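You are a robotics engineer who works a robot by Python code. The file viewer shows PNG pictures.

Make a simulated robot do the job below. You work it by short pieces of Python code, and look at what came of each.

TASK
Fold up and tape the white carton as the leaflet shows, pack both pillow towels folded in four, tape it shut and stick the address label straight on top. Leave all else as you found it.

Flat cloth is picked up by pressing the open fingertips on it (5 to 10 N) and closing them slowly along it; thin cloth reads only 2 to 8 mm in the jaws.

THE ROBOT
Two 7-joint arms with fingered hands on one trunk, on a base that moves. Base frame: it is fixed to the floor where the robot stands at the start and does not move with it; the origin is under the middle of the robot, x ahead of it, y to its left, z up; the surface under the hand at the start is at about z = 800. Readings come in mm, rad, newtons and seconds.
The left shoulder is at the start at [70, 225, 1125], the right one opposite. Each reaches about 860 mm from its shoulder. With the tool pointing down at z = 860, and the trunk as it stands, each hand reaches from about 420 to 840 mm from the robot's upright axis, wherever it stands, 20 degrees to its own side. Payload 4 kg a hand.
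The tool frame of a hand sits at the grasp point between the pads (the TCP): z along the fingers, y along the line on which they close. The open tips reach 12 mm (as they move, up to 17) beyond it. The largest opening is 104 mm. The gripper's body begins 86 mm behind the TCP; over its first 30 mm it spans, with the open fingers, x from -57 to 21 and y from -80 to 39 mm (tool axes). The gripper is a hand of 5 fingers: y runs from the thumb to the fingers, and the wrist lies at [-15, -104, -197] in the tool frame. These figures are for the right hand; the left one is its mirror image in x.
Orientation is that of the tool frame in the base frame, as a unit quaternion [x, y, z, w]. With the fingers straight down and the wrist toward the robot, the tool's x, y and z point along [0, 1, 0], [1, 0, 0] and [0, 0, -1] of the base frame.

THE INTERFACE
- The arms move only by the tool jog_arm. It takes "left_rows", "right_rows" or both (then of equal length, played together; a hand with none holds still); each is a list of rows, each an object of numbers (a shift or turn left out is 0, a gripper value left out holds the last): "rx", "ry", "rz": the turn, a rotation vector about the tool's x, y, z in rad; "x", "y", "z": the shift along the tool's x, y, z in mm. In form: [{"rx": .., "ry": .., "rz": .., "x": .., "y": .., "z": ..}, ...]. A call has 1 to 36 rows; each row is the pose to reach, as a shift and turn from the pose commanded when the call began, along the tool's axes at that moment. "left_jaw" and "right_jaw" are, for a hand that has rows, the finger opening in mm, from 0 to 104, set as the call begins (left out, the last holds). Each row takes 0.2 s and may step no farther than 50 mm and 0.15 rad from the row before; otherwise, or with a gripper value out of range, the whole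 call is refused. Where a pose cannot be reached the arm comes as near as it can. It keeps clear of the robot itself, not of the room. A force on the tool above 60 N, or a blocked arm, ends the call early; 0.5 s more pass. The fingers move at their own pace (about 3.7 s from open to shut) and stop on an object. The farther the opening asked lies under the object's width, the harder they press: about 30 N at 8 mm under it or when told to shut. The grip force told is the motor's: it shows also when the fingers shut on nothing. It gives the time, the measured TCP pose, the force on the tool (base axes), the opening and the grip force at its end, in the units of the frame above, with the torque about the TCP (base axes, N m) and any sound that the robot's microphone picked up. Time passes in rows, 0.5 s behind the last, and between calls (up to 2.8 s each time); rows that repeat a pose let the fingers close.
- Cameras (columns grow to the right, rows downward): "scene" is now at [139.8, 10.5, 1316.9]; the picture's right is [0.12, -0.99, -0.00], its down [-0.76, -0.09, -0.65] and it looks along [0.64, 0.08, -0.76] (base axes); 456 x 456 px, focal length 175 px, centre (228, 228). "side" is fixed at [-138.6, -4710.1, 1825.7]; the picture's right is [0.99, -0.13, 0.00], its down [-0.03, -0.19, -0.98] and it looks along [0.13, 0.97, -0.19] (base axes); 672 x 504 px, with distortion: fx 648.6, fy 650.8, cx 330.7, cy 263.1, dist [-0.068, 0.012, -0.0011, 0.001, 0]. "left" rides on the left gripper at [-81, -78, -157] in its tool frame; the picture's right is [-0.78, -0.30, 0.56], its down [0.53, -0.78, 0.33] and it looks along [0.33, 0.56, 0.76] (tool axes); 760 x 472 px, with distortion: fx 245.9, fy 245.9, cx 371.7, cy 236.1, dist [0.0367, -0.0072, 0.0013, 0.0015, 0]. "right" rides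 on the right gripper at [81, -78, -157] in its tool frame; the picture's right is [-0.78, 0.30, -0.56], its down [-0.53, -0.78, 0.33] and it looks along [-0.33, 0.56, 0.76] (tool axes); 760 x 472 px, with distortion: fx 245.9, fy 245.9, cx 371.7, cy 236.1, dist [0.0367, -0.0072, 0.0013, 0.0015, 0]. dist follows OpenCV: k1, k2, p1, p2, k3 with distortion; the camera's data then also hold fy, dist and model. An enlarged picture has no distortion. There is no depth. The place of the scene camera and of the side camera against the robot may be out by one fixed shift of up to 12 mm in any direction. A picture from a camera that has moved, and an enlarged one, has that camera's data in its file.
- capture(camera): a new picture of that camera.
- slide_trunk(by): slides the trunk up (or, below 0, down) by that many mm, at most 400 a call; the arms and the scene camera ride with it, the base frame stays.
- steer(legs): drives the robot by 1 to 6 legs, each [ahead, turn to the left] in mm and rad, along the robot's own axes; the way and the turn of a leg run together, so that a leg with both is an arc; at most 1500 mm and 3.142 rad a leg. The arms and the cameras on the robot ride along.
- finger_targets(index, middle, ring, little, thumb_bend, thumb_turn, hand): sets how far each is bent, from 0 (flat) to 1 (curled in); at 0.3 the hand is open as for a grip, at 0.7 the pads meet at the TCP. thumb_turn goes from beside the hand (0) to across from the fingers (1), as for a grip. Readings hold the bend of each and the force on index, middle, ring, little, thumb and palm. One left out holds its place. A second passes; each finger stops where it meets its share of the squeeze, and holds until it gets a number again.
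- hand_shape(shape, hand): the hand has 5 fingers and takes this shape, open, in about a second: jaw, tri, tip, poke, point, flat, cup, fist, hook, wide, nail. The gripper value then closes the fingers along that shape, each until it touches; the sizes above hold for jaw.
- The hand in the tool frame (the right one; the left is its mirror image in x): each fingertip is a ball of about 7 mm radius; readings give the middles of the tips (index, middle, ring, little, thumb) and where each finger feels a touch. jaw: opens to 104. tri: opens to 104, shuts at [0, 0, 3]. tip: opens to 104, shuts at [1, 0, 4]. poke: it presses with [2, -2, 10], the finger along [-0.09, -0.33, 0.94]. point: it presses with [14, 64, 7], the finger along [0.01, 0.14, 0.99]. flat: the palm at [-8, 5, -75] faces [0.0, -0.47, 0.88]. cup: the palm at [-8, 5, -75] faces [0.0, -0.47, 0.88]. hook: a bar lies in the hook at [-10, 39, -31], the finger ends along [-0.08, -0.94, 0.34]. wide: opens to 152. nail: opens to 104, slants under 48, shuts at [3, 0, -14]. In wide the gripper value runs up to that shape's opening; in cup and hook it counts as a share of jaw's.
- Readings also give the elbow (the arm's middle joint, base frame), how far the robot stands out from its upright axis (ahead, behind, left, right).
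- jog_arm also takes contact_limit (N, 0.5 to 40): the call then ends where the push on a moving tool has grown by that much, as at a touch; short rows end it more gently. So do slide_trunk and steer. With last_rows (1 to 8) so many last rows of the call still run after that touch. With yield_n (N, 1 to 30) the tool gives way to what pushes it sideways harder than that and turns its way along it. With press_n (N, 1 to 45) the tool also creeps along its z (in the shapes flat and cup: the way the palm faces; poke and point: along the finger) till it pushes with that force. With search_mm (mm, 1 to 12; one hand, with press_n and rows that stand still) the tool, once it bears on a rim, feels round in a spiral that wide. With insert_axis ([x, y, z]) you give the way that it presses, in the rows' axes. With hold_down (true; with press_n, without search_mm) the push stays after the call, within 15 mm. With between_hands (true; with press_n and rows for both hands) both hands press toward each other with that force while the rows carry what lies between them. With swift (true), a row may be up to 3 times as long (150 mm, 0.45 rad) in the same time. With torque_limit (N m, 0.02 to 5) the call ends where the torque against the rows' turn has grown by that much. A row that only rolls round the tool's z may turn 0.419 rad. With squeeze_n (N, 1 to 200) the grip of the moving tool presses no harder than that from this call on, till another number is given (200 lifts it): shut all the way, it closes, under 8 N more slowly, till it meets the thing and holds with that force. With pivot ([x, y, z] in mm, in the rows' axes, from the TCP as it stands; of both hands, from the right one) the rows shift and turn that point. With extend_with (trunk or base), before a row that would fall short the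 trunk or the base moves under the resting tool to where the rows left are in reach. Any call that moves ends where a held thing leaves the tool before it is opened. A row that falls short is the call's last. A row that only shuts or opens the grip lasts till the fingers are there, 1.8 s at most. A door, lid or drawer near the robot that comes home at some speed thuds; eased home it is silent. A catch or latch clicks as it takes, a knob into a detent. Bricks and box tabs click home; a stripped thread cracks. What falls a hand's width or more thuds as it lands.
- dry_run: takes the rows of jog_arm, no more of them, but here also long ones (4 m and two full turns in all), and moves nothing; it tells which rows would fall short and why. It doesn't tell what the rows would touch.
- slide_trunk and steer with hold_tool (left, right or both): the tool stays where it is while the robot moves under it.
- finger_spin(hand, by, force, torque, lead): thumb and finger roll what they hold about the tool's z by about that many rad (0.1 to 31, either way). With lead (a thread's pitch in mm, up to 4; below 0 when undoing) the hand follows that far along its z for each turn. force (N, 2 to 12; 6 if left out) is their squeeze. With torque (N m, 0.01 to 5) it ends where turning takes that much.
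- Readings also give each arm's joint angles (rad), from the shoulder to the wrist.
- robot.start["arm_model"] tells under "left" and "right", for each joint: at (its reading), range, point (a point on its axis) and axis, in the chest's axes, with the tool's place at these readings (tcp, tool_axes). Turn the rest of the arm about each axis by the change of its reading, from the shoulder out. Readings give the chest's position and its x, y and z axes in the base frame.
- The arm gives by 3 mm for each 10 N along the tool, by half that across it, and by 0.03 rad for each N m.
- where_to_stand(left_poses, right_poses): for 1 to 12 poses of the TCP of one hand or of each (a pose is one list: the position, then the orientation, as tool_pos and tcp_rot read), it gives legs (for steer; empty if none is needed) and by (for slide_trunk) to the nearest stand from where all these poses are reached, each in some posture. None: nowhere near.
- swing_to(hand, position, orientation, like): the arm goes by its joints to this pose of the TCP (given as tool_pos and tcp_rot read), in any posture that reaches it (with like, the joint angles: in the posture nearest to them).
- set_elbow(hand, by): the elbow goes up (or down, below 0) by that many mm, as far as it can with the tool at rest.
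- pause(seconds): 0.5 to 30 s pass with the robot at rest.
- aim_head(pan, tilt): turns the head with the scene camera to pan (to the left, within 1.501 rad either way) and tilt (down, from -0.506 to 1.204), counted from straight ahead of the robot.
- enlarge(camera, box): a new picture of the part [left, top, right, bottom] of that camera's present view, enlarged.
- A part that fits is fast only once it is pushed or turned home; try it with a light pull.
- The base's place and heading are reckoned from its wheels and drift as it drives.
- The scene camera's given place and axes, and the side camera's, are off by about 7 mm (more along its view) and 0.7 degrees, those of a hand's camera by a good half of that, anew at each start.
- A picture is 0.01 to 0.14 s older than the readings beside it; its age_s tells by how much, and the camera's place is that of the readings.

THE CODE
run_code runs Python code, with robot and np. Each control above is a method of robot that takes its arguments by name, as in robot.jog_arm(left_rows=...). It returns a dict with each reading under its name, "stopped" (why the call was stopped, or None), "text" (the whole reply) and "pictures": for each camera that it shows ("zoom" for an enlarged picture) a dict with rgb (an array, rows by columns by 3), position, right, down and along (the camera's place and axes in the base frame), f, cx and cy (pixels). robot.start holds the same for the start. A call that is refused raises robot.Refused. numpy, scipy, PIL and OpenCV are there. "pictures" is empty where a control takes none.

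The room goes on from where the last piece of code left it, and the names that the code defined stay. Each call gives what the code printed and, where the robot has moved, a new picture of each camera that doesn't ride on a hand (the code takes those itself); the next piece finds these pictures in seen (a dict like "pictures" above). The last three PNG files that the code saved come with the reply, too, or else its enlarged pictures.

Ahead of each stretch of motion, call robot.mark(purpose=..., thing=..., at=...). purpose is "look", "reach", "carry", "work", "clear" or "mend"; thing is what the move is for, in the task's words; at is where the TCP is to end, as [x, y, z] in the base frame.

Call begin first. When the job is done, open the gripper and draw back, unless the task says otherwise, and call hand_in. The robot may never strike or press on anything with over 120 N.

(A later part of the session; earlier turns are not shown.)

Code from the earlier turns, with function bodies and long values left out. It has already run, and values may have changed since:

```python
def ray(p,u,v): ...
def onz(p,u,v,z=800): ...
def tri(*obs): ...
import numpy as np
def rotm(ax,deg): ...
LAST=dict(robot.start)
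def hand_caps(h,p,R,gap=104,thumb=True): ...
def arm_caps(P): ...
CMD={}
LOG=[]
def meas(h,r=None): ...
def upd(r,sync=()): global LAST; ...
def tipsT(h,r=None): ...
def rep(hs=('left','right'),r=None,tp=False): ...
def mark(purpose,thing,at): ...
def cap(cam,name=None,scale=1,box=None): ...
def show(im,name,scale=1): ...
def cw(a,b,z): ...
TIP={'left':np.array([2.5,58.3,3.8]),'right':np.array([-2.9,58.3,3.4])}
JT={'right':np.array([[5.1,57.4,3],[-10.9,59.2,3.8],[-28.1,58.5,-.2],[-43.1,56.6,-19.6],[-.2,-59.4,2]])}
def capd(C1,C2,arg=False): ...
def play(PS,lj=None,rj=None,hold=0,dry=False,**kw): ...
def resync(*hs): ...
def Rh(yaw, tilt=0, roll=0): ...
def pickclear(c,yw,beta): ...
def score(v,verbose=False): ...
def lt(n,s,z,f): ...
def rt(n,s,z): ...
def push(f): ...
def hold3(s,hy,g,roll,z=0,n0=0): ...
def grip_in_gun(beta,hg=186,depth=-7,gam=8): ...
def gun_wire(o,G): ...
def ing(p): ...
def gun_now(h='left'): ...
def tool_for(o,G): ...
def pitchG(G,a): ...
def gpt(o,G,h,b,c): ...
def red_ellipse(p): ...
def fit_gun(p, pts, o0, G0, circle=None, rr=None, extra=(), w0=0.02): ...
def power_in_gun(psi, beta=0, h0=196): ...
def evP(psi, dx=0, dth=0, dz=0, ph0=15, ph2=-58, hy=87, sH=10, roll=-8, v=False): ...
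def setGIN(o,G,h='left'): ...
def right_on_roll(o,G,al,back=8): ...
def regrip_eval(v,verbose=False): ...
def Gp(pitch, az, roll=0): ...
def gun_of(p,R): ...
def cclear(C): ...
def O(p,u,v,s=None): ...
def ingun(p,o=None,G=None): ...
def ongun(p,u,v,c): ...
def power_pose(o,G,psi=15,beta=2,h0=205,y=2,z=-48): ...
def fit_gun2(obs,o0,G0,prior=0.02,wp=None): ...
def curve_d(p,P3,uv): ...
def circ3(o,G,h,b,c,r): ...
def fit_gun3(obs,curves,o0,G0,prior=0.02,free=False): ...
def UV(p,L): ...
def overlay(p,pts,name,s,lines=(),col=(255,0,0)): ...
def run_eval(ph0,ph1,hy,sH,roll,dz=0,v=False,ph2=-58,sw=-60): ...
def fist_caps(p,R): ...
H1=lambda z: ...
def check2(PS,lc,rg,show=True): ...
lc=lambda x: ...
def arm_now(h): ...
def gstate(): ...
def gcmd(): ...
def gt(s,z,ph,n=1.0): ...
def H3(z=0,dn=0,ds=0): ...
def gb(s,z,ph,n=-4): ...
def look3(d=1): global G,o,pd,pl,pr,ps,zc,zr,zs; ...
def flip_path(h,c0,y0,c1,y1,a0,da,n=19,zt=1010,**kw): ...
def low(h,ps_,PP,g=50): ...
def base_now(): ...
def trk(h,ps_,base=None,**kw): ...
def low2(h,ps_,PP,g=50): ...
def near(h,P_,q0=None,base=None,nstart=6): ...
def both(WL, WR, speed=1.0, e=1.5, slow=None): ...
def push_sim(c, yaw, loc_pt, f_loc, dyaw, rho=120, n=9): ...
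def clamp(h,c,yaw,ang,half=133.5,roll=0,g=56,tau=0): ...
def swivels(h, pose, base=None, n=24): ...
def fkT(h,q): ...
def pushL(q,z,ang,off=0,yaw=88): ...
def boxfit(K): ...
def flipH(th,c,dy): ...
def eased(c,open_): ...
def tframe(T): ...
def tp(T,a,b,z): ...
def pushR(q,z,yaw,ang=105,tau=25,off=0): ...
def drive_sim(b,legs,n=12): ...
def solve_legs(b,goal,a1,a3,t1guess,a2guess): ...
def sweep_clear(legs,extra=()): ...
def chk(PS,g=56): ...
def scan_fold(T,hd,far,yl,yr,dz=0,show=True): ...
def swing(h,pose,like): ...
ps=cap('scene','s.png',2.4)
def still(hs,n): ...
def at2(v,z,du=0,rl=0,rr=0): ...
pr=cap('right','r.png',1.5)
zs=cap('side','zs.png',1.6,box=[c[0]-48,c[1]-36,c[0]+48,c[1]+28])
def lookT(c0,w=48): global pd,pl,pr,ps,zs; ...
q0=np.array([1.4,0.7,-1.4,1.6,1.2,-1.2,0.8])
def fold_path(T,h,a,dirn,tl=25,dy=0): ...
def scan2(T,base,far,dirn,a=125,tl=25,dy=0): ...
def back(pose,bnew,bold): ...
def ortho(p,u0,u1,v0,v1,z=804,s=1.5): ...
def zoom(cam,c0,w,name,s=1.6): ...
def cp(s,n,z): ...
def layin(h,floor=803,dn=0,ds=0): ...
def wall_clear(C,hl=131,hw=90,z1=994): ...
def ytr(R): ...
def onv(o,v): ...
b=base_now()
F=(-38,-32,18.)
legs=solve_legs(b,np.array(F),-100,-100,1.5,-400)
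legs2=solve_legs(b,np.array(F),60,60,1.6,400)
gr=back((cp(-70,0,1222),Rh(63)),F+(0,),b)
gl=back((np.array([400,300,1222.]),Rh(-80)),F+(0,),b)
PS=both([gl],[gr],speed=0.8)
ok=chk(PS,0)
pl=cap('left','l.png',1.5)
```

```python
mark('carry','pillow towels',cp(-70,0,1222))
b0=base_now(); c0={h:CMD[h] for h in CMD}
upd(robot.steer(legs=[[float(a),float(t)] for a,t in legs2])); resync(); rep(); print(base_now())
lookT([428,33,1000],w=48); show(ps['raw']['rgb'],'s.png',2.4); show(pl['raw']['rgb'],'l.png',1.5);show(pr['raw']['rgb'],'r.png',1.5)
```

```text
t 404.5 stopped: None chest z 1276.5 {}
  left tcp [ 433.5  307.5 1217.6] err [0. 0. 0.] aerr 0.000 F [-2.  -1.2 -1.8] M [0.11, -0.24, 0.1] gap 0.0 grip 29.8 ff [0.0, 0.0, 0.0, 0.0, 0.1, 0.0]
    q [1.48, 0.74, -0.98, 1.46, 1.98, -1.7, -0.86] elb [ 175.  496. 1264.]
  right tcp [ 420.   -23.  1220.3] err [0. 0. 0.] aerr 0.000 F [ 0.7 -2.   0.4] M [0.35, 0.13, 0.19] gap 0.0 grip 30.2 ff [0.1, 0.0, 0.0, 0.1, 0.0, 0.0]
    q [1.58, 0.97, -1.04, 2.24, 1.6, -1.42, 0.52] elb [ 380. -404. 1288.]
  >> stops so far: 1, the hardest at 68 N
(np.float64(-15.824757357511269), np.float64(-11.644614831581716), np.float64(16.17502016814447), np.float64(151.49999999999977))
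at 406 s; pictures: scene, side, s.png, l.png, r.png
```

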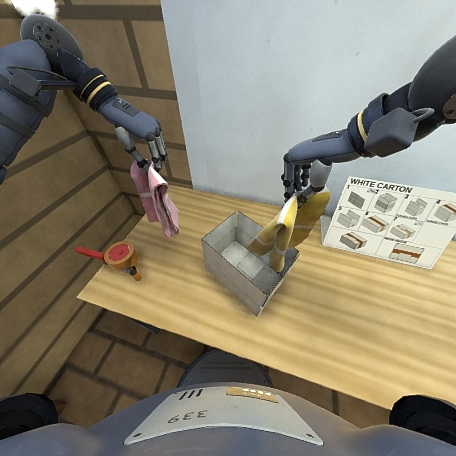

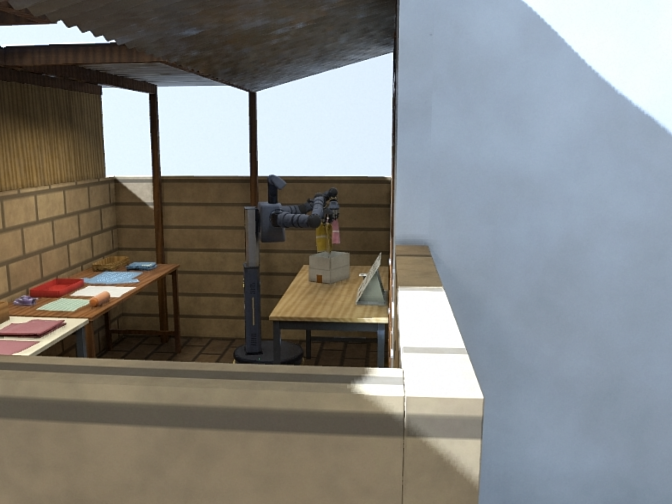

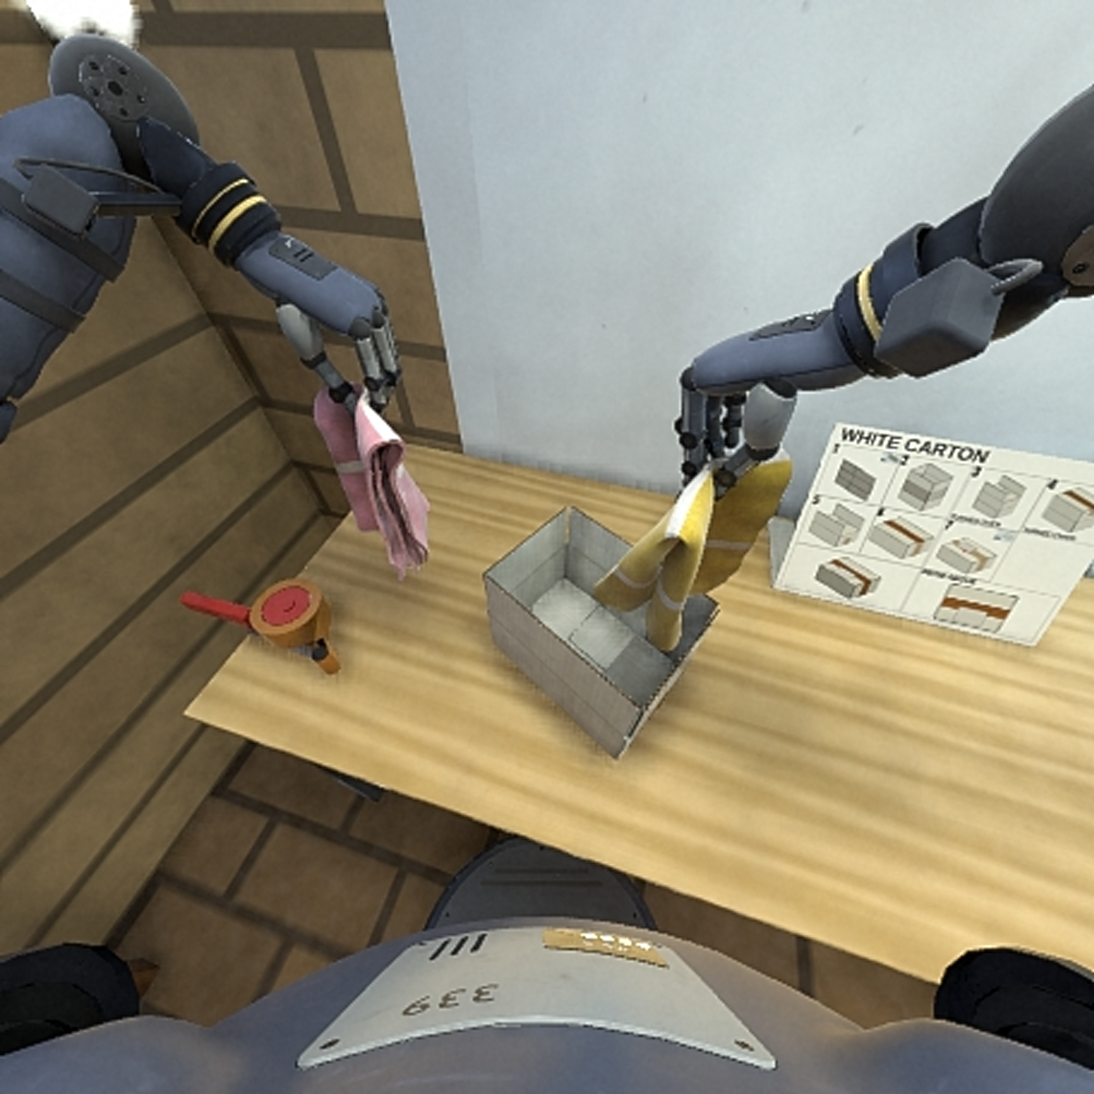

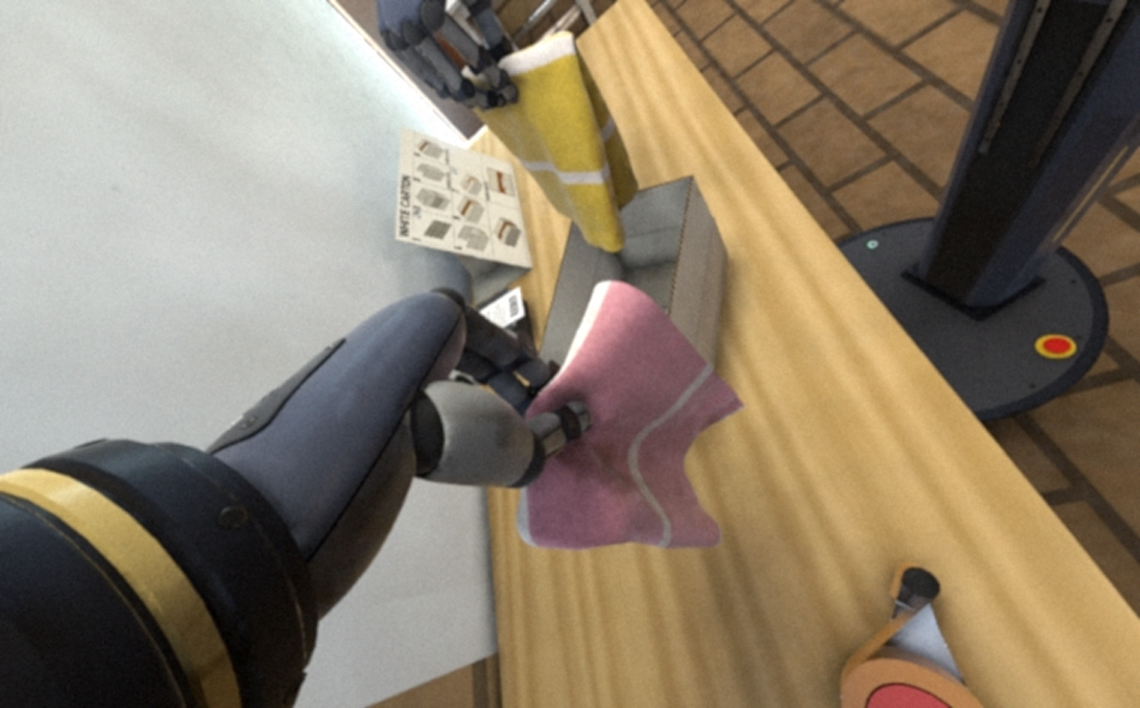

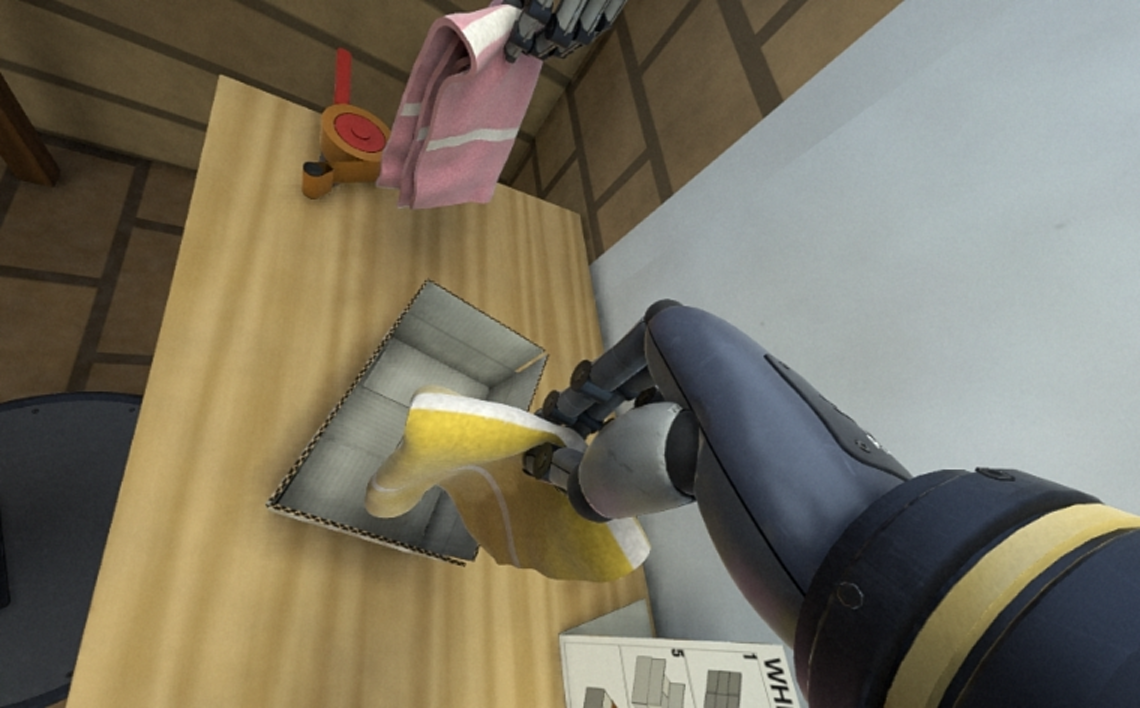

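```python
K={}
for k,(a,b_) in {'NL':((484,575),(429,280)),'FL':((570,506),(549,354)),'NR':((640,708),(268,505)),'FR':((718,603),(472,564))}.items():
    X,e=tri(O(ps,*a),O(pr,*b_)); K[k]=X; print(k,X.round(),e,onz(*O(ps,*a),992).round(),onz(*O(pr,*b_),992).round())
print(boxfit(K))
print('yellow lead flare',tri(O(ps,597,597),O(pl,619,249)),'trail flare',tri(O(ps,665,650),O(pr,385,512)),onz(*O(pr,385,512),1035), 'open bottom',tri(O(ps,722,585),O(pr,500,565)),'open top',tri(O(ps,790,462),O(pr,648,555)),'spine top',tri(O(ps,675,535),O(pr,412,405)))
print('pink',tri(O(ps,400,580),O(pr,400,208)),tri(O(ps,360,530),O(pl,717,540)),tri(O(ps,392,442),O(pr,445,15)))
z1=zoom('scene',[440,20,1000],80,'z1.png',2.4); show(zs['raw']['rgb'],'zs.png',1.6)
```

```text
NL [421. 199. 997.] [1.0, 1.0] [423. 200. 992.] [423. 204. 992.]
FL [ 577.  121. 1000.] [0.0, 0.0] [585. 123. 992.] [582. 125. 992.]
NR [ 301.  -28. 1006.] [2.0, 2.0] [307. -27. 992.] [300. -29. 992.]
FR [ 455.  -99. 1011.] [1.1, 1.1] [ 469. -104.  992.] [ 462. -103.  992.]
(array([ 438.2,   48.5, 1003.5]), np.float64(61.6), np.float64(64.2), np.float64(254.4), np.float64(172.2))
yellow lead flare (array([ 411.7,   45.1, 1027.1]), [2.1, 2.1]) trail flare (array([383.1, -45.9, 992.2]), [0.3, 0.3]) [ 374.9  -46.4 1035. ] open bottom (array([ 481.9, -104. , 1012.9]), [2.6, 2.6]) open top (array([ 458.3,  -86.8, 1227.1]), [4.1, 4.1]) spine top (array([ 349.5,   -6.4, 1219.4]), [0.7, 0.7])
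pink (array([393.9, 315.8, 971.6]), [0.4, 0.4]) (array([ 417.5,  369.6, 1033.9]), [1.0, 1.0]) (array([ 362.5,  227.1, 1242. ]), [0.3, 0.3])
at 408 s; pictures: z1.png, zs.png
```

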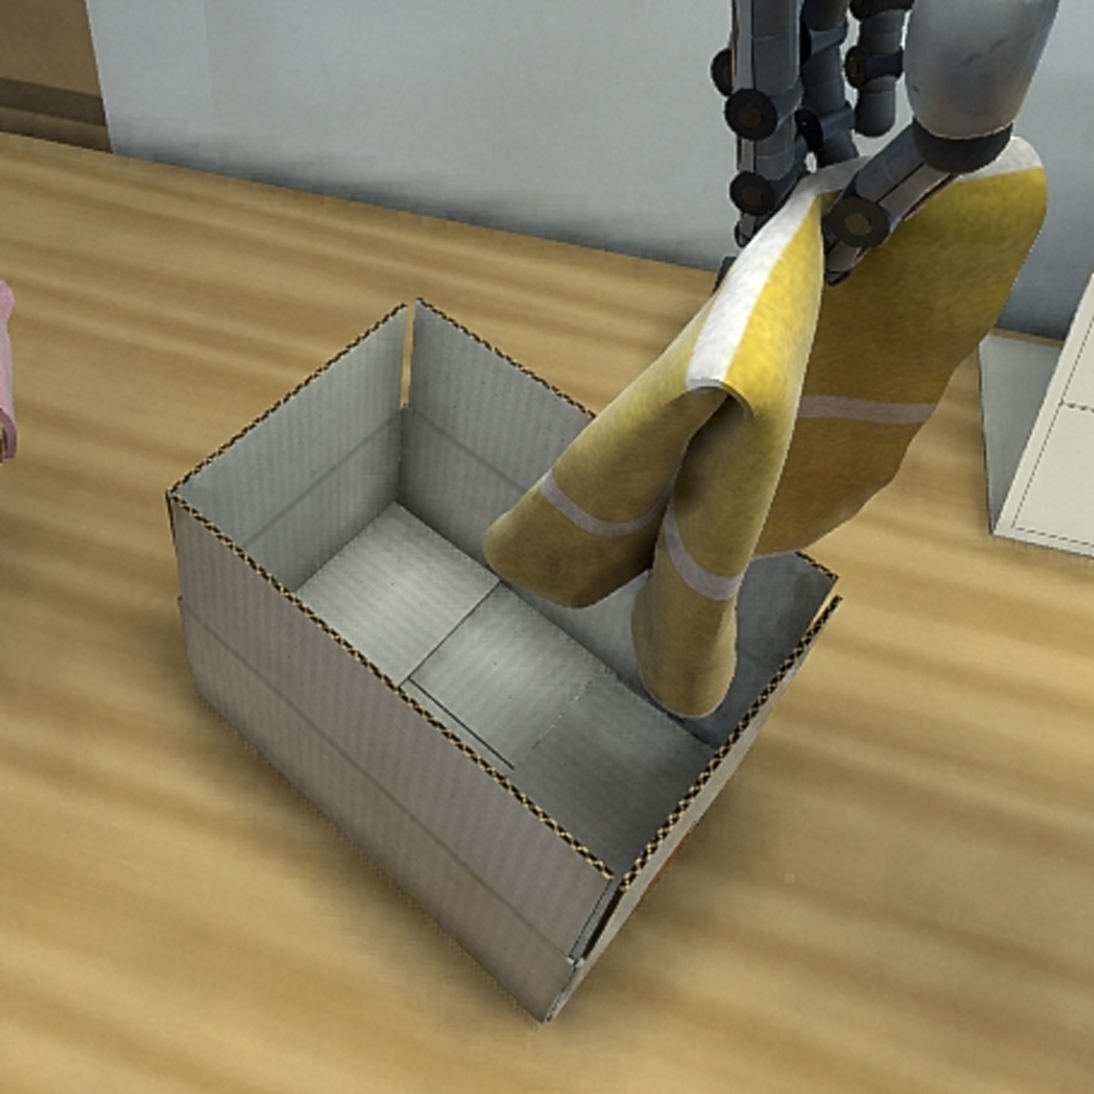

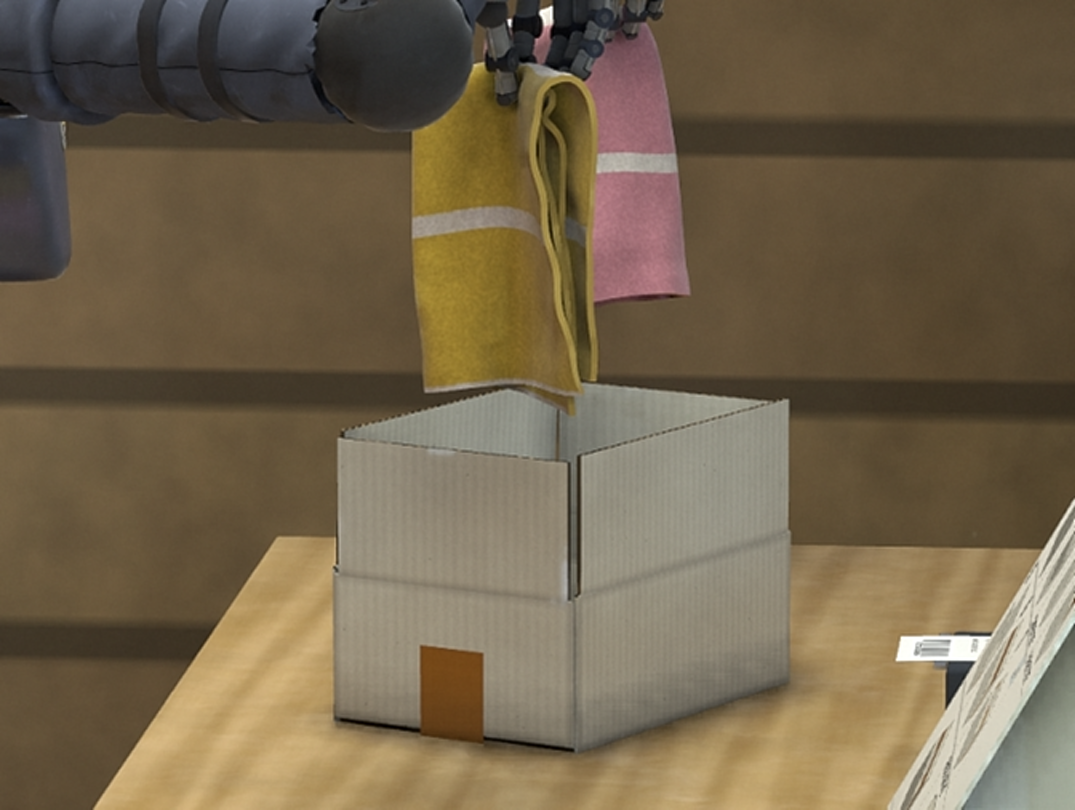

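```python
CC=np.array([443,48.5]); YAW=62.2
W=[(cp(-55,0,1175),Rh(YAW+2)),(cp(-66,0,1100),Rh(YAW+3)),(cp(-86,0,1012),Rh(YAW+3))]
PS=both(None,W,speed=0.5)
if chk(PS,0):
    mark('carry','yellow pillow towel',cp(56,0,850)); play(PS); rep(('right',))
    pr=cap('right','r.png',1.5); z1=zoom('scene',[440,20,950],70,'z1.png',2.4)
```

```text
right err 0.0 m 0.14 low (202, 11, 4) [1.14, 1.09, -1.36, 2.37, 1.03, -1.0, 0.48]
dry 12 rows: every row is in reach
t 410.5 stopped: None chest z 1276.5 {}
  right tcp [ 402.6  -28.1 1011.8] err [-0.2 -0.5 -0.2] aerr 0.006 F [ 2.1 -1.  -0.1] M [0.09, 0.29, 0.14] gap 0.0 grip 29.6 ff [0.0, 0.0, 0.0, 0.0, 0.0, 0.0]
    q [1.09, 1.09, -1.31, 2.37, 1.03, -1.01, 0.46] elb [ 340. -439. 1202.]
  >> right joints allow a turn about the tool's z of: [2.094, -3.665]
  >> stops so far: 1, the hardest at 68 N
at 411 s; pictures: scene, side, r.png, z1.png
```

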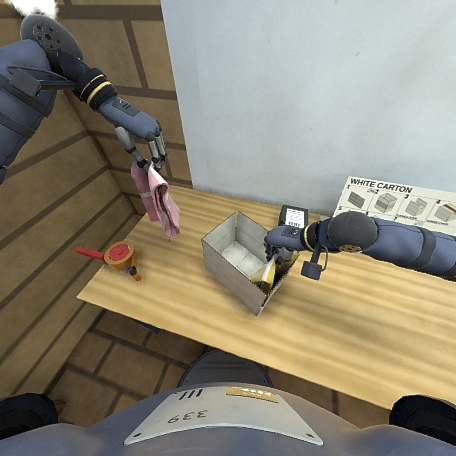

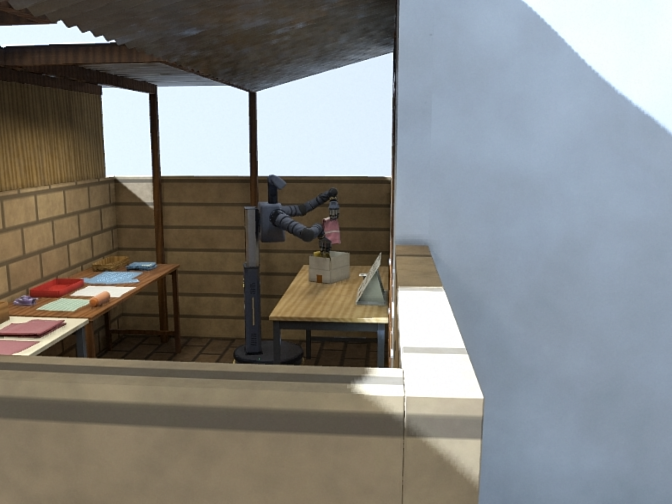

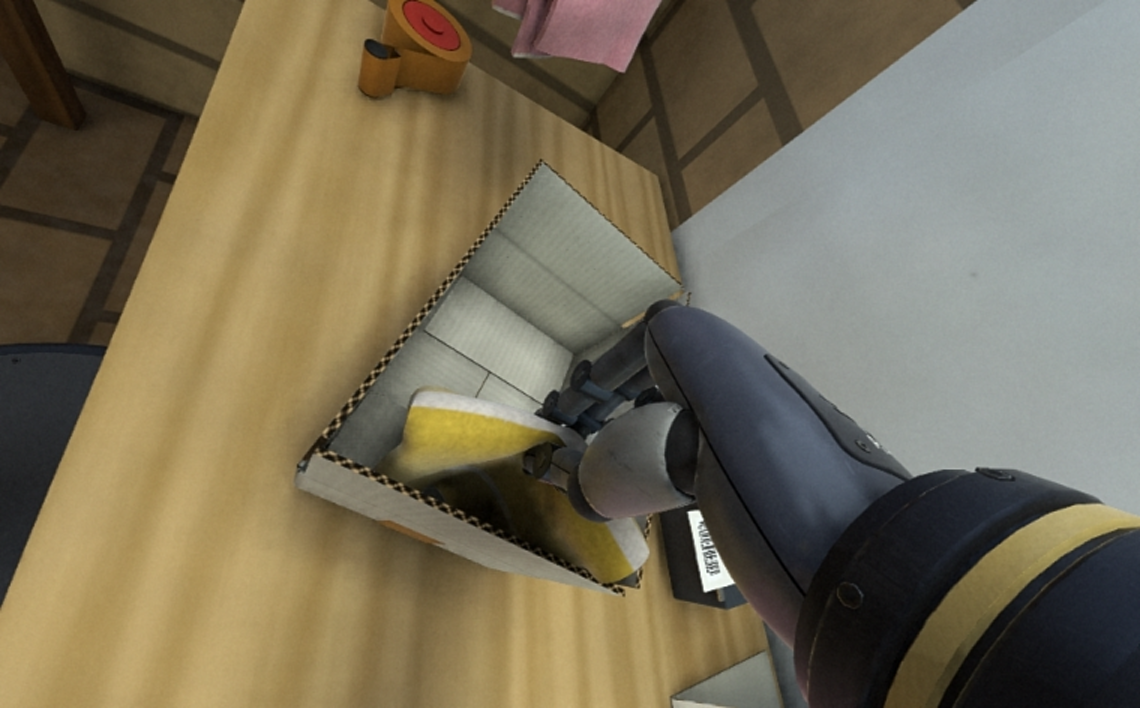

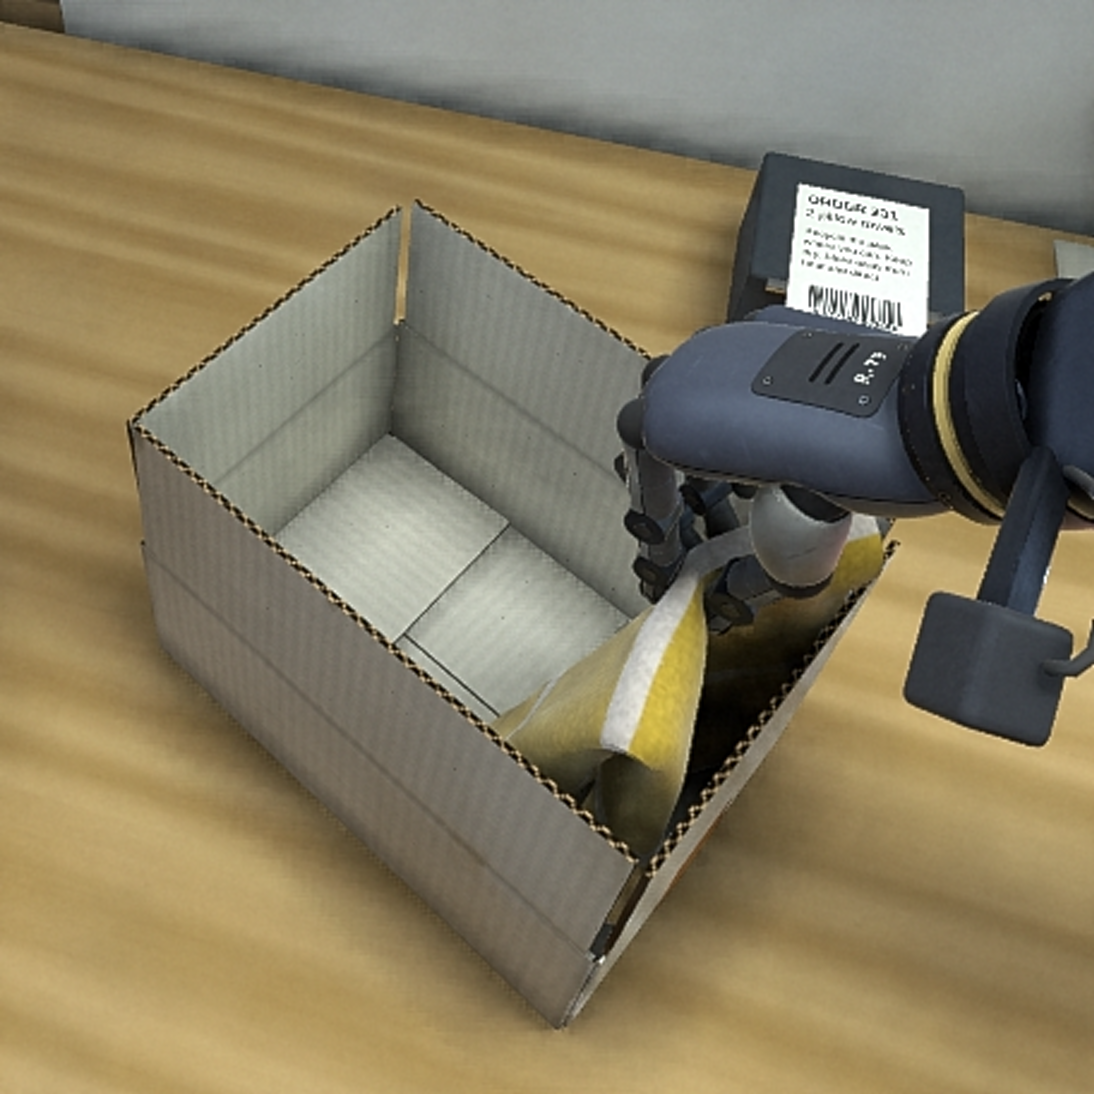

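```python
K={k:onz(*O(pr,*q),992) for k,q in {'NL':(542,161),'FL':(687,290),'NR':(314,449),'FR':(632,592)}.items()}; print(boxfit(K))
W=[(cp(-68,0,988),Rh(YAW+3,-1)),(cp(-25,0,960),Rh(YAW+3,-4)),(cp(15,0,925),Rh(YAW+3,-7)),(cp(43,0,885),Rh(YAW+3,-10)),(cp(55,0,852),Rh(YAW+3,-12))]
PS=both(None,W,speed=0.4)
Q,E,PP,m=near('right',PS['right'],LAST['right_joint angles']); print([wall_clear(hand_caps('right',*p,0)+arm_caps(P)) for p,P in zip(PS['right'],PP)])
if chk(PS,0):
    play(PS); rep(('right',))
    pr=cap('right','r.png',1.5); z1=zoom('scene',[440,40,950],70,'z1.png',2.4)
```

```text
(array([439.2,  47.1, 992. ]), np.float64(62.3), np.float64(64.7), np.float64(260.3), np.float64(175.3))
[(27, 21), (28, 21), (37, 17), (35, 17), (35, 17), (35, 17), (35, 17), (32, 19), (29, 19), (29, 19), (23, 19), (15, 19), (8, 19), (6, 19)]
right err 0.0 m 0.16 low (40, 13, 4) [0.94, 0.47, -1.38, 1.62, 0.89, -1.07, 0.3]
dry 14 rows: every row is in reach
t 414.4 stopped: None chest z 1276.3 {}
  right tcp [468.9  97.1 852.4] err [ 0.2 -0.   0.4] aerr 0.003 F [-0.4 -1.   1. ] M [0.36, 0.03, 0.09] gap 0.0 grip 30.1 ff [0.0, 0.0, 0.0, 0.1, 0.1, 0.1]
    q [1.01, 0.48, -1.47, 1.62, 0.92, -1.02, 0.35] elb [ 399. -266. 1118.]
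  >> right joints allow a turn about the tool's z of: [2.793, -1.92]
  >> stops so far: 1, the hardest at 68 N
at 415 s; pictures: scene, side, r.png, z1.png
```

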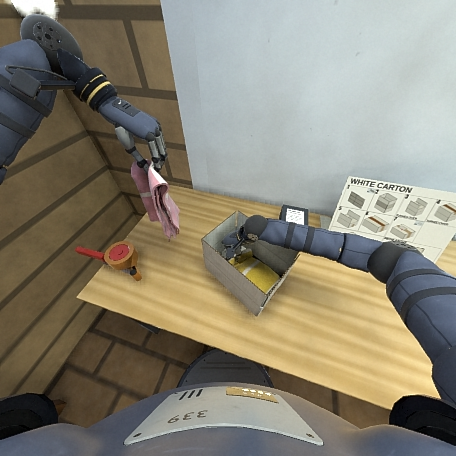

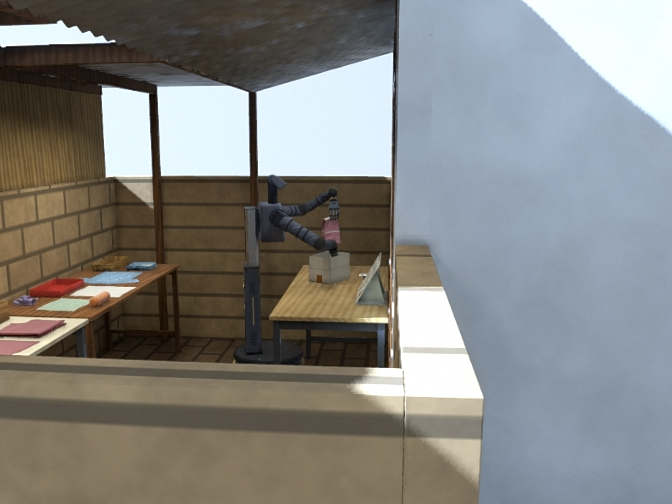

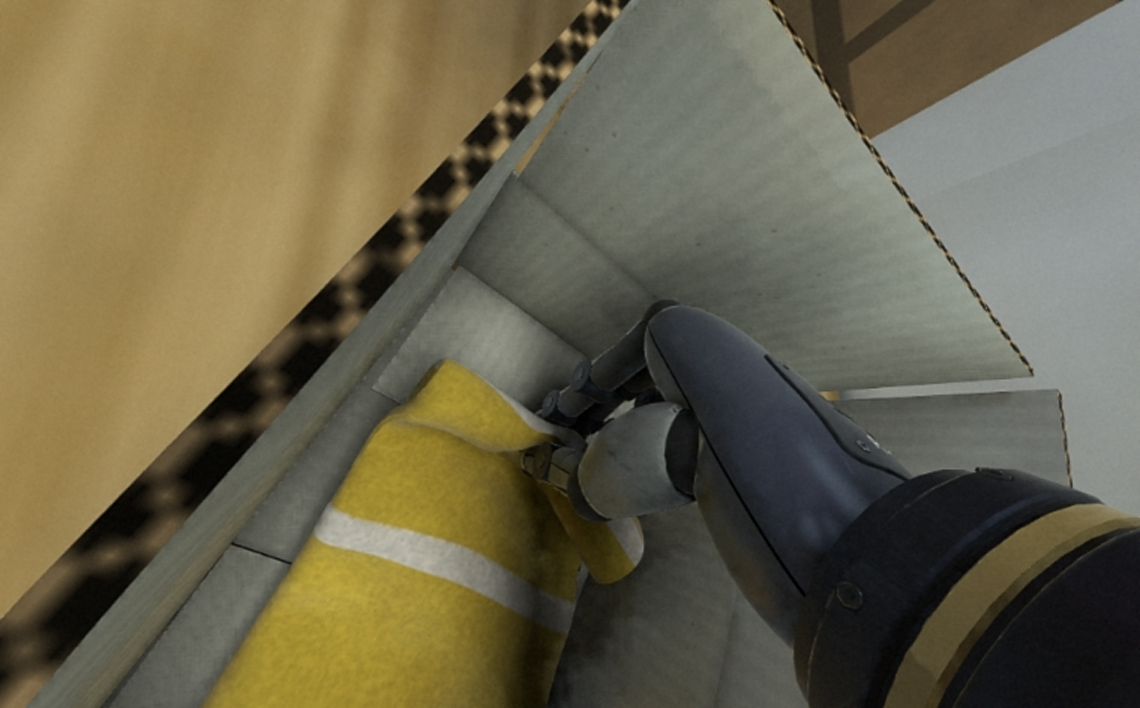

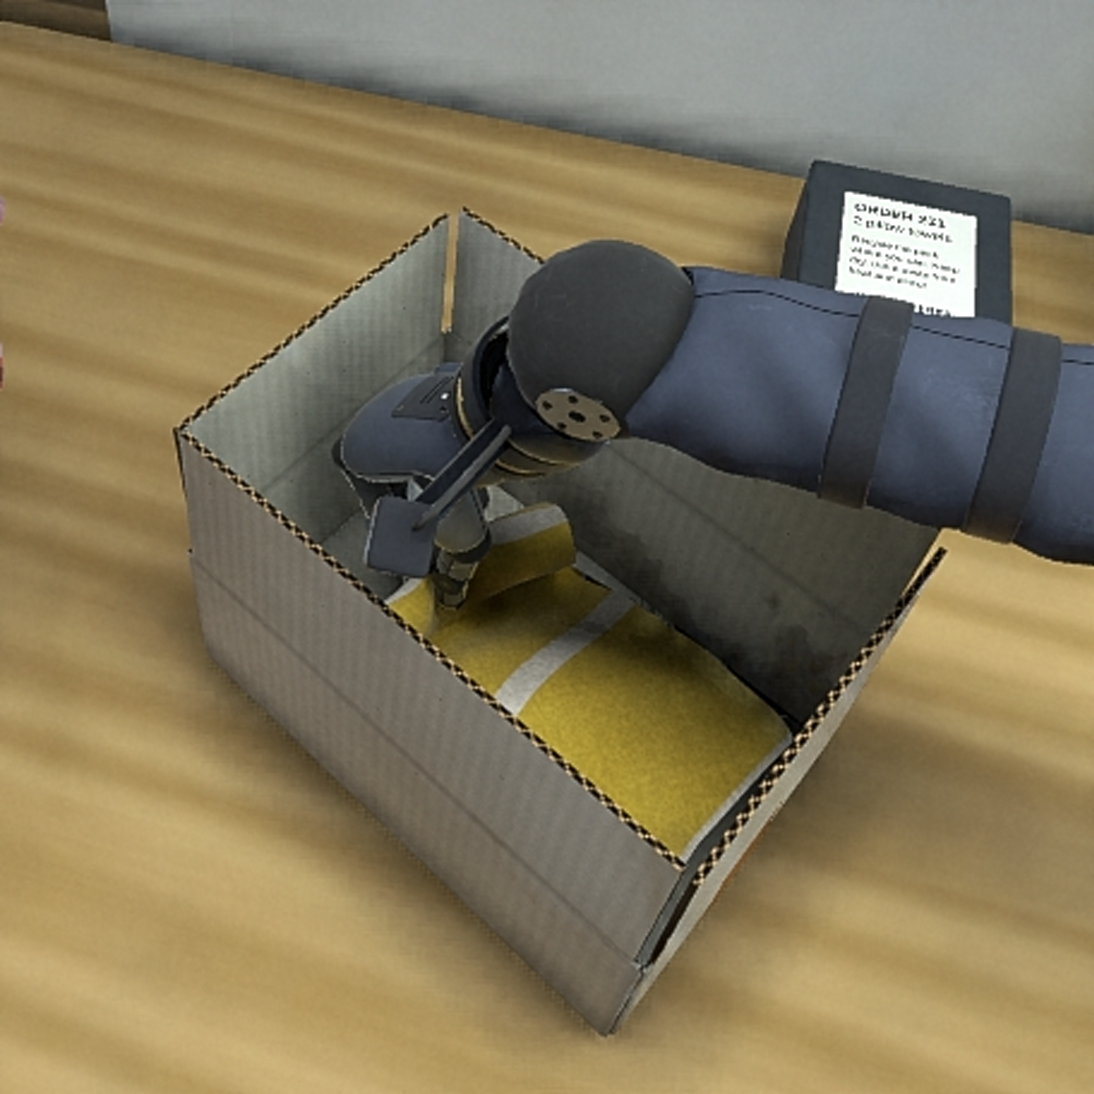

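```python
z1['S']=2.4
def cl(X): return (rotm('z',YAW).T@(np.array(X)-np.r_[CC,0])).round()
X,e=tri(O(z1,560,512),O(pr,640,550)); print('crest open end',cl(X),e)
X,e=tri(O(z1,575,563),O(pr,600,583)); print('crest open lower',cl(X),e)
X,e=tri(O(z1,620,600),O(pr,568,615)); print('stripe open end',cl(X),e)
for z in (820,835,850): print(z,'free corner',cl(onz(*O(z1,792,740),z)),cl(onz(*O(z1,690,858),z)),'stripe spine',cl(onz(*O(pr,322,525),z)),'spine crest',cl(onz(*O(pr,445,362),z)),cl(onz(*O(pr,385,420),z)))
print([cl(t).tolist() for t in tipsT('right')])
z2=zoom('right',cp(30,0,840),150,'z2.png',1.5)
```

```text
crest open end [ 30. -68. 860.] [1.8, 1.8]
crest open lower [  7. -52. 859.] [0.7, 0.7]
stripe open end [-14. -68. 825.] [2.2, 2.2]
820 free corner [-118.  -71.  820.] [-117.   10.  820.] stripe spine [-25.  68. 820.] spine crest [ 65.  65. 820.] [ 24.  72. 820.]
835 free corner [-120.  -63.  835.] [-118.   16.  835.] stripe spine [-22.  69. 835.] spine crest [ 61.  66. 835.] [ 23.  73. 835.]
850 free corner [-121.  -55.  850.] [-119.   23.  850.] stripe spine [-20.  70. 850.] spine crest [ 57.  67. 850.] [ 22.  74. 850.]
[[57.0, 6.0, 847.0], [57.0, -11.0, 848.0], [57.0, -27.0, 851.0], [62.0, -42.0, 864.0], [39.0, 2.0, 852.0]]
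at 415 s; pictures: z2.png
```

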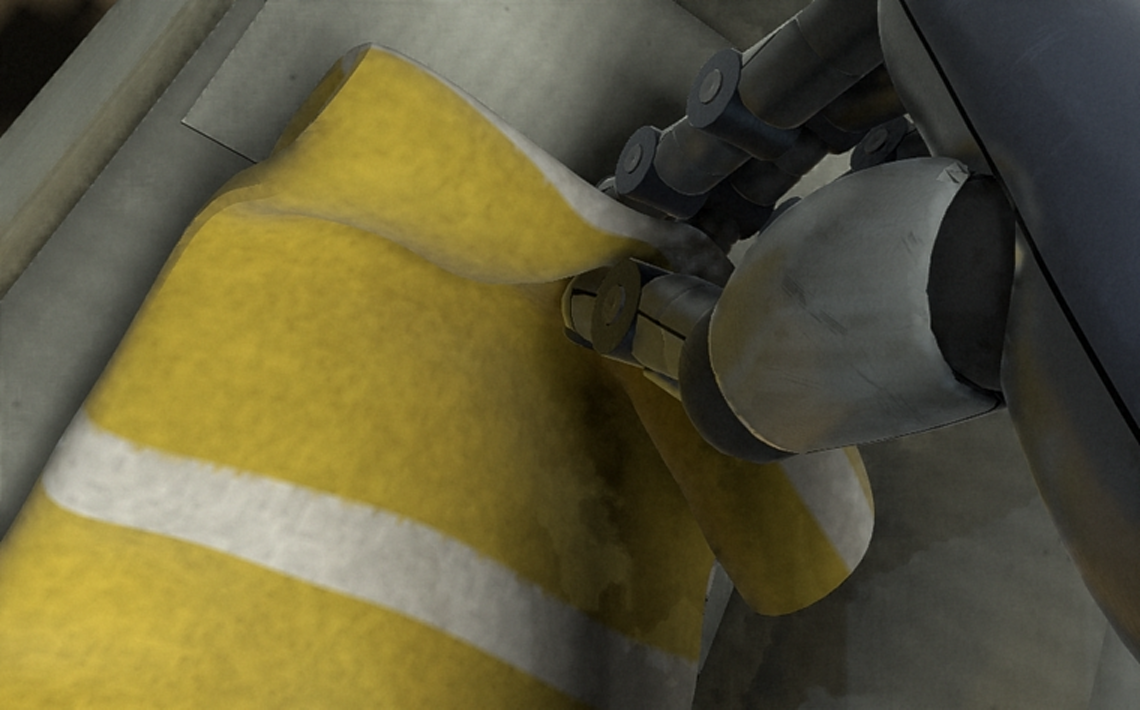

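```python
CC=np.array([441,47.8]); YAW=SY=62.3; RC_=rotm('z',SY-90); TOP=900
b=base_now(); print(TIP,JT)
def shortpose2(h,al,zh=894,r=68,a=0,tilt=25,dy=0,hl=130):
    s=1 if h=='left' else -1; t=np.radians(al); R=Rh(SY+(180 if h=='left' else 0)+dy,tilt)
    e=RC_@np.array([0,-s*np.sin(t),np.cos(t)]); n=RC_@np.array([0,s*np.cos(t),np.sin(t)])
    T=JT[h][:4]@R.T; d=T@n; w=np.exp(-(d-d.min())/2.0); w/=w.sum(); vv=RC_@[1,0,0]
    return cw(a,s*hl,zh)+n*(10-d.min())+e*(r-w@(T@e))-vv*(T[1]@vv),R
for dz in (150,50,0):
  for h,dy,tilt in (('right',0,25),('right',15,25),('right',0,10),('right',15,10),('left',0,25),('left',15,25),('left',0,10)):
    P_=[shortpose2(h,al,dy=dy,tilt=tilt) for al in (-15,0,30,60,90,112)]
    Q,E,PP,m=trk(h,P_,(b[0],b[1],b[2],dz),q0=q0)
    print(dz,h,dy,tilt,'e%.0f m%.2f J4 %.2f..%.2f J6 %.2f..%.2f'%(E.max(),m,Q[:,3].min(),Q[:,3].max(),Q[:,5].min(),Q[:,5].max()),low2(h,P_,PP,104),P_[0][0].round())
```

```text
{'left': array([ 2.1, 57.5,  4. ]), 'right': array([-2.3, 58.8,  2.8])} {'right': array([[  5.1,  57.4,   3. ],
       [-10.9,  59.2,   3.8],
       [-28.1,  58.5,  -0.2],
       [-43.1,  56.6, -19.6],
       [ -0.2, -59.4,   2. ]]), 'left': array([[ -5.1,  57.4,   3. ],
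       [ 10.9,  59.2,   3.8],
       [ 28.1,  58.5,  -0.2],
       [ 43.1,  56.6, -19.6],
       [  0.2, -59.4,   2. ]])}
150 right 0 25 e0 m0.10 J4 2.14..2.41 J6 -0.38..-0.25 (21, 5, 20) [ 333. -135.  934.]
150 right 15 25 e0 m0.26 J4 2.00..2.26 J6 0.17..0.28 (22, 5, 20) [ 345. -144.  927.]
150 right 0 10 e15 m0.03 J4 2.25..2.48 J6 -0.66..-0.29 (51, 5, 20) [ 332. -137.  944.]
150 right 15 10 e0 m0.14 J4 2.13..2.38 J6 -0.44..-0.27 (51, 5, 20) [ 343. -149.  931.]
150 left 0 25 e243 m0.03 J4 0.06..0.62 J6 -1.98..-1.74 (21, 5, 20) [530. 241. 934.]
150 left 15 25 e6 m0.19 J4 0.26..0.84 J6 -1.82..-1.57 (20, 5, 20) [517. 245. 935.]
150 left 0 10 e12 m0.15 J4 0.18..0.75 J6 -1.85..-1.62 (51, 5, 20) [531. 243. 944.]
50 right 0 25 e42 m0.03 J4 2.41..2.48 J6 -0.39..0.09 (21, 5, 20) [ 333. -135.  934.]
50 right 15 25 e0 m0.07 J4 2.25..2.44 J6 -0.37..-0.12 (22, 5, 20) [ 345. -144.  927.]
50 right 0 10 e57 m0.03 J4 2.47..2.48 J6 -0.54..-0.27 (51, 5, 20) [ 332. -137.  944.]
50 right 15 10 e9 m0.03 J4 2.33..2.48 J6 -0.69..-0.49 (51, 5, 20) [ 343. -149.  931.]
50 left 0 25 e138 m0.03 J4 0.06..1.28 J6 -1.98..-1.55 (21, 5, 20) [530. 241. 934.]
50 left 15 25 e0 m0.23 J4 0.62..1.08 J6 -1.78..-1.54 (20, 5, 20) [517. 245. 935.]
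50 left 0 10 e0 m0.09 J4 0.38..0.96 J6 -1.92..-1.64 (51, 5, 20) [531. 243. 944.]
0 right 0 25 e60 m0.03 J4 2.48..2.48 J6 -0.37..0.65 (21, 5, 20) [ 333. -135.  934.]
0 right 15 25 e4 m0.03 J4 2.34..2.48 J6 -0.62..-0.19 (22, 5, 20) [ 345. -144.  927.]
0 right 0 10 e65 m0.03 J4 2.48..2.48 J6 -0.53..-0.31 (51, 5, 20) [ 332. -137.  944.]
0 right 15 10 e17 m0.03 J4 2.39..2.48 J6 -0.83..-0.65 (51, 5, 20) [ 343. -149.  931.]
0 left 0 25 e185 m0.03 J4 0.06..0.77 J6 -1.98..-1.77 (21, 5, 20) [530. 241. 934.]
0 left 15 25 e0 m0.21 J4 0.70..1.16 J6 -1.80..-1.55 (20, 5, 20) [517. 245. 935.]
0 left 0 10 e0 m0.04 J4 0.43..1.01 J6 -1.96..-1.67 (51, 5, 20) [531. 243. 944.]
at 415 s; pictures: none, as the robot has not moved
```

```python
p_,R_=meas('left',LOG[31]); WT=(tipsT('left',LOG[31])-p_)@R_; print(WT.round(1))
def wide_caps(h,p,R):
    m=np.array([1 if h=='right' else -1,1,1])
    C=[((-15,-104,-197),(-15,-71,-153),42),((-15,-71,-153),(-15,-50,-125),40),((85,-84,-166),(85,-84,-166),28),((85,-84,-166),(0,-75,-160),12)]
    for x,dz in [(8,0),(-11,0),(-29,-2),(-45,-18)]:
        tip=(x*0.92,84+dz*.4,-14+dz*.8); dip=(x,82+dz*.4,-34+dz*.6); pip=(x,70,-52+dz*.4); mcp=(x,33,-78+dz*.3)
        C+=[(tip,dip,7.5),(dip,pip,9),(pip,mcp,10),(mcp,(x*.6-6,-45,-118),16)]
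    C+=[((0,-84,-14),(0,-70,-30),8),((0,-70,-30),(0,-52,-58),10),((0,-52,-58),(0,-32,-90),16)]
    return [(p+R@(np.array(a)*m),p+R@(np.array(b)*m),r) for a,b,r in C]
def flap_clear(C,which,al,zh=896,L=90,per=False):
    # which: 'far','near','left'(+s),'right'(-s); al: angle from upright, inward
    t=np.radians(al); o,inw,al_,hw={'far':((90,0),(-1,0),(0,1),130),'near':((-90,0),(1,0),(0,1),130),'left':((0,130),(0,-1),(1,0),86),'right':((0,-130),(0,1),(1,0),86)}[which]
    o=cw(*o,zh); i=RC_@np.r_[inw,0]; e=i*np.sin(t)+np.array([0,0,np.cos(t)]); w=RC_@np.r_[al_,0]; n=np.cross(e,w); out=[]
    for j,(a,b_,r) in enumerate(C):
        X=a+(b_-a)*np.linspace(0,1,9)[:,None]-o; x=X@e; y_=X@w
        d=np.sqrt((x-np.clip(x,0,L))**2+(y_-np.clip(y_,-hw,hw))**2+(X@n)**2).min()-r-2; out.append((round(d),j))
    return out if per else min(out)
def thumbpose(al,tilt,a=-42,zh=894,r=66,dy=0):
    t=np.radians(al); R=Rh(SY+180+dy,tilt)
    return cw(a,130+10*np.cos(t)-r*np.sin(t),zh+r*np.cos(t)+10*np.sin(t))-R@WT[4],R
for dz in (150,50):
  for tl in (25,35):
    als=(-12,0,30,60,90,108)
    PL=[thumbpose(al,tl) for al in als]; PR=[shortpose2('right',al,dy=20,tilt=25,a=-25) for al in als]
    Ql,El,PPl,ml=trk('left',PL,(b[0],b[1],b[2],dz),q0=q0); Qr,Er,PPr,mr=trk('right',PR,(b[0],b[1],b[2],dz),q0=q0)
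    print(dz,tl,'L e%.0f m%.2f R e%.0f m%.2f'%(El.max(),ml,Er.max(),mr))
    for al,l_,r_,Pl,Pr in zip(als,PL,PR,PPl,PPr):
        Cl=wide_caps('left',*l_)+arm_caps(Pl); Cr=hand_caps('right',*r_,100)+arm_caps(Pr)
        print('   ',al,'gap %.0f'%capd(Cl,Cr),'L',[flap_clear(Cl,w,a_) for w,a_ in(('far',0),('near',0),('right',max(al,0)),('left',max(al,0)))],'R',[flap_clear(Cr,w,a_) for w,a_ in(('far',0),('near',0),('right',max(al,0)))])
```

```text
[[ -6.6  81.  -13.9]
 [ 10.8  83.6 -13.4]
 [ 27.5  83.7 -17. ]
 [ 46.3  78.1 -37.9]
 [ -0.3 -83.4 -16.3]]
150 25 L e0 m0.38 R e0 m0.25
    -12 gap 148 L [(93, 16), (36, 22), (127, 4), (3, 21)] R [(72, 17), (49, 5), (12, 17)]
    0 gap 122 L [(95, 16), (36, 21), (115, 4), (-9, 21)] R [(69, 17), (43, 5), (0, 13)]
    30 gap 59 L [(93, 16), (35, 22), (54, 4), (-3, 20)] R [(58, 19), (37, 5), (0, 12)]
    60 gap 16 L [(85, 16), (30, 22), (58, 4), (-4, 20)] R [(44, 19), (37, 5), (-1, 12)]
    90 gap 2 L [(73, 19), (28, 1), (67, 4), (-4, 20)] R [(38, 19), (37, 5), (-2, 4)]
    108 gap 1 L [(69, 19), (18, 3), (56, 4), (-4, 20)] R [(37, 19), (37, 5), (-2, 4)]
150 35 L e0 m0.26 R e0 m0.25
    -12 gap 170 L [(106, 16), (40, 21), (149, 4), (8, 21)] R [(72, 17), (49, 5), (12, 17)]
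    0 gap 145 L [(108, 1), (37, 21), (139, 4), (-5, 21)] R [(69, 17), (43, 5), (0, 13)]
    30 gap 83 L [(99, 1), (35, 22), (83, 4), (-3, 20)] R [(58, 19), (37, 5), (0, 12)]
    60 gap 42 L [(88, 1), (30, 22), (80, 4), (-4, 20)] R [(44, 19), (37, 5), (-1, 12)]
    90 gap 29 L [(77, 19), (27, 1), (92, 21), (-4, 20)] R [(38, 19), (37, 5), (-2, 4)]
    108 gap 28 L [(71, 19), (11, 3), (85, 4), (-4, 20)] R [(37, 19), (37, 5), (-2, 4)]
50 25 L e0 m0.34 R e0 m0.05
    -12 gap 148 L [(93, 16), (36, 22), (127, 4), (3, 21)] R [(72, 17), (49, 5), (12, 17)]
    0 gap 122 L [(95, 16), (36, 21), (115, 4), (-9, 21)] R [(69, 17), (43, 5), (0, 13)]
    30 gap 59 L [(93, 16), (35, 22), (54, 4), (-3, 20)] R [(58, 19), (37, 5), (0, 12)]
    60 gap 16 L [(85, 16), (30, 22), (58, 4), (-4, 20)] R [(44, 19), (37, 5), (-1, 12)]
    90 gap 2 L [(73, 19), (26, 24), (67, 4), (-4, 20)] R [(38, 19), (37, 5), (-2, 4)]
    108 gap 1 L [(69, 19), (11, 24), (56, 4), (-4, 20)] R [(37, 19), (37, 5), (-2, 4)]
50 35 L e0 m0.26 R e0 m0.05
    -12 gap 170 L [(106, 16), (40, 21), (149, 4), (8, 21)] R [(72, 17), (49, 5), (12, 17)]
    0 gap 145 L [(108, 1), (37, 21), (139, 4), (-5, 21)] R [(69, 17), (43, 5), (0, 13)]
    30 gap 83 L [(99, 1), (35, 22), (83, 4), (-3, 20)] R [(58, 19), (37, 5), (0, 12)]
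    60 gap 42 L [(88, 1), (30, 22), (80, 4), (-4, 20)] R [(44, 19), (37, 5), (-1, 12)]
    90 gap 29 L [(77, 19), (22, 24), (92, 21), (-4, 20)] R [(38, 19), (37, 5), (-2, 4)]
    108 gap 28 L [(71, 19), (11, 3), (85, 4), (-4, 20)] R [(37, 19), (37, 5), (-2, 4)]
at 415 s; pictures: none, as the robot has not moved
```

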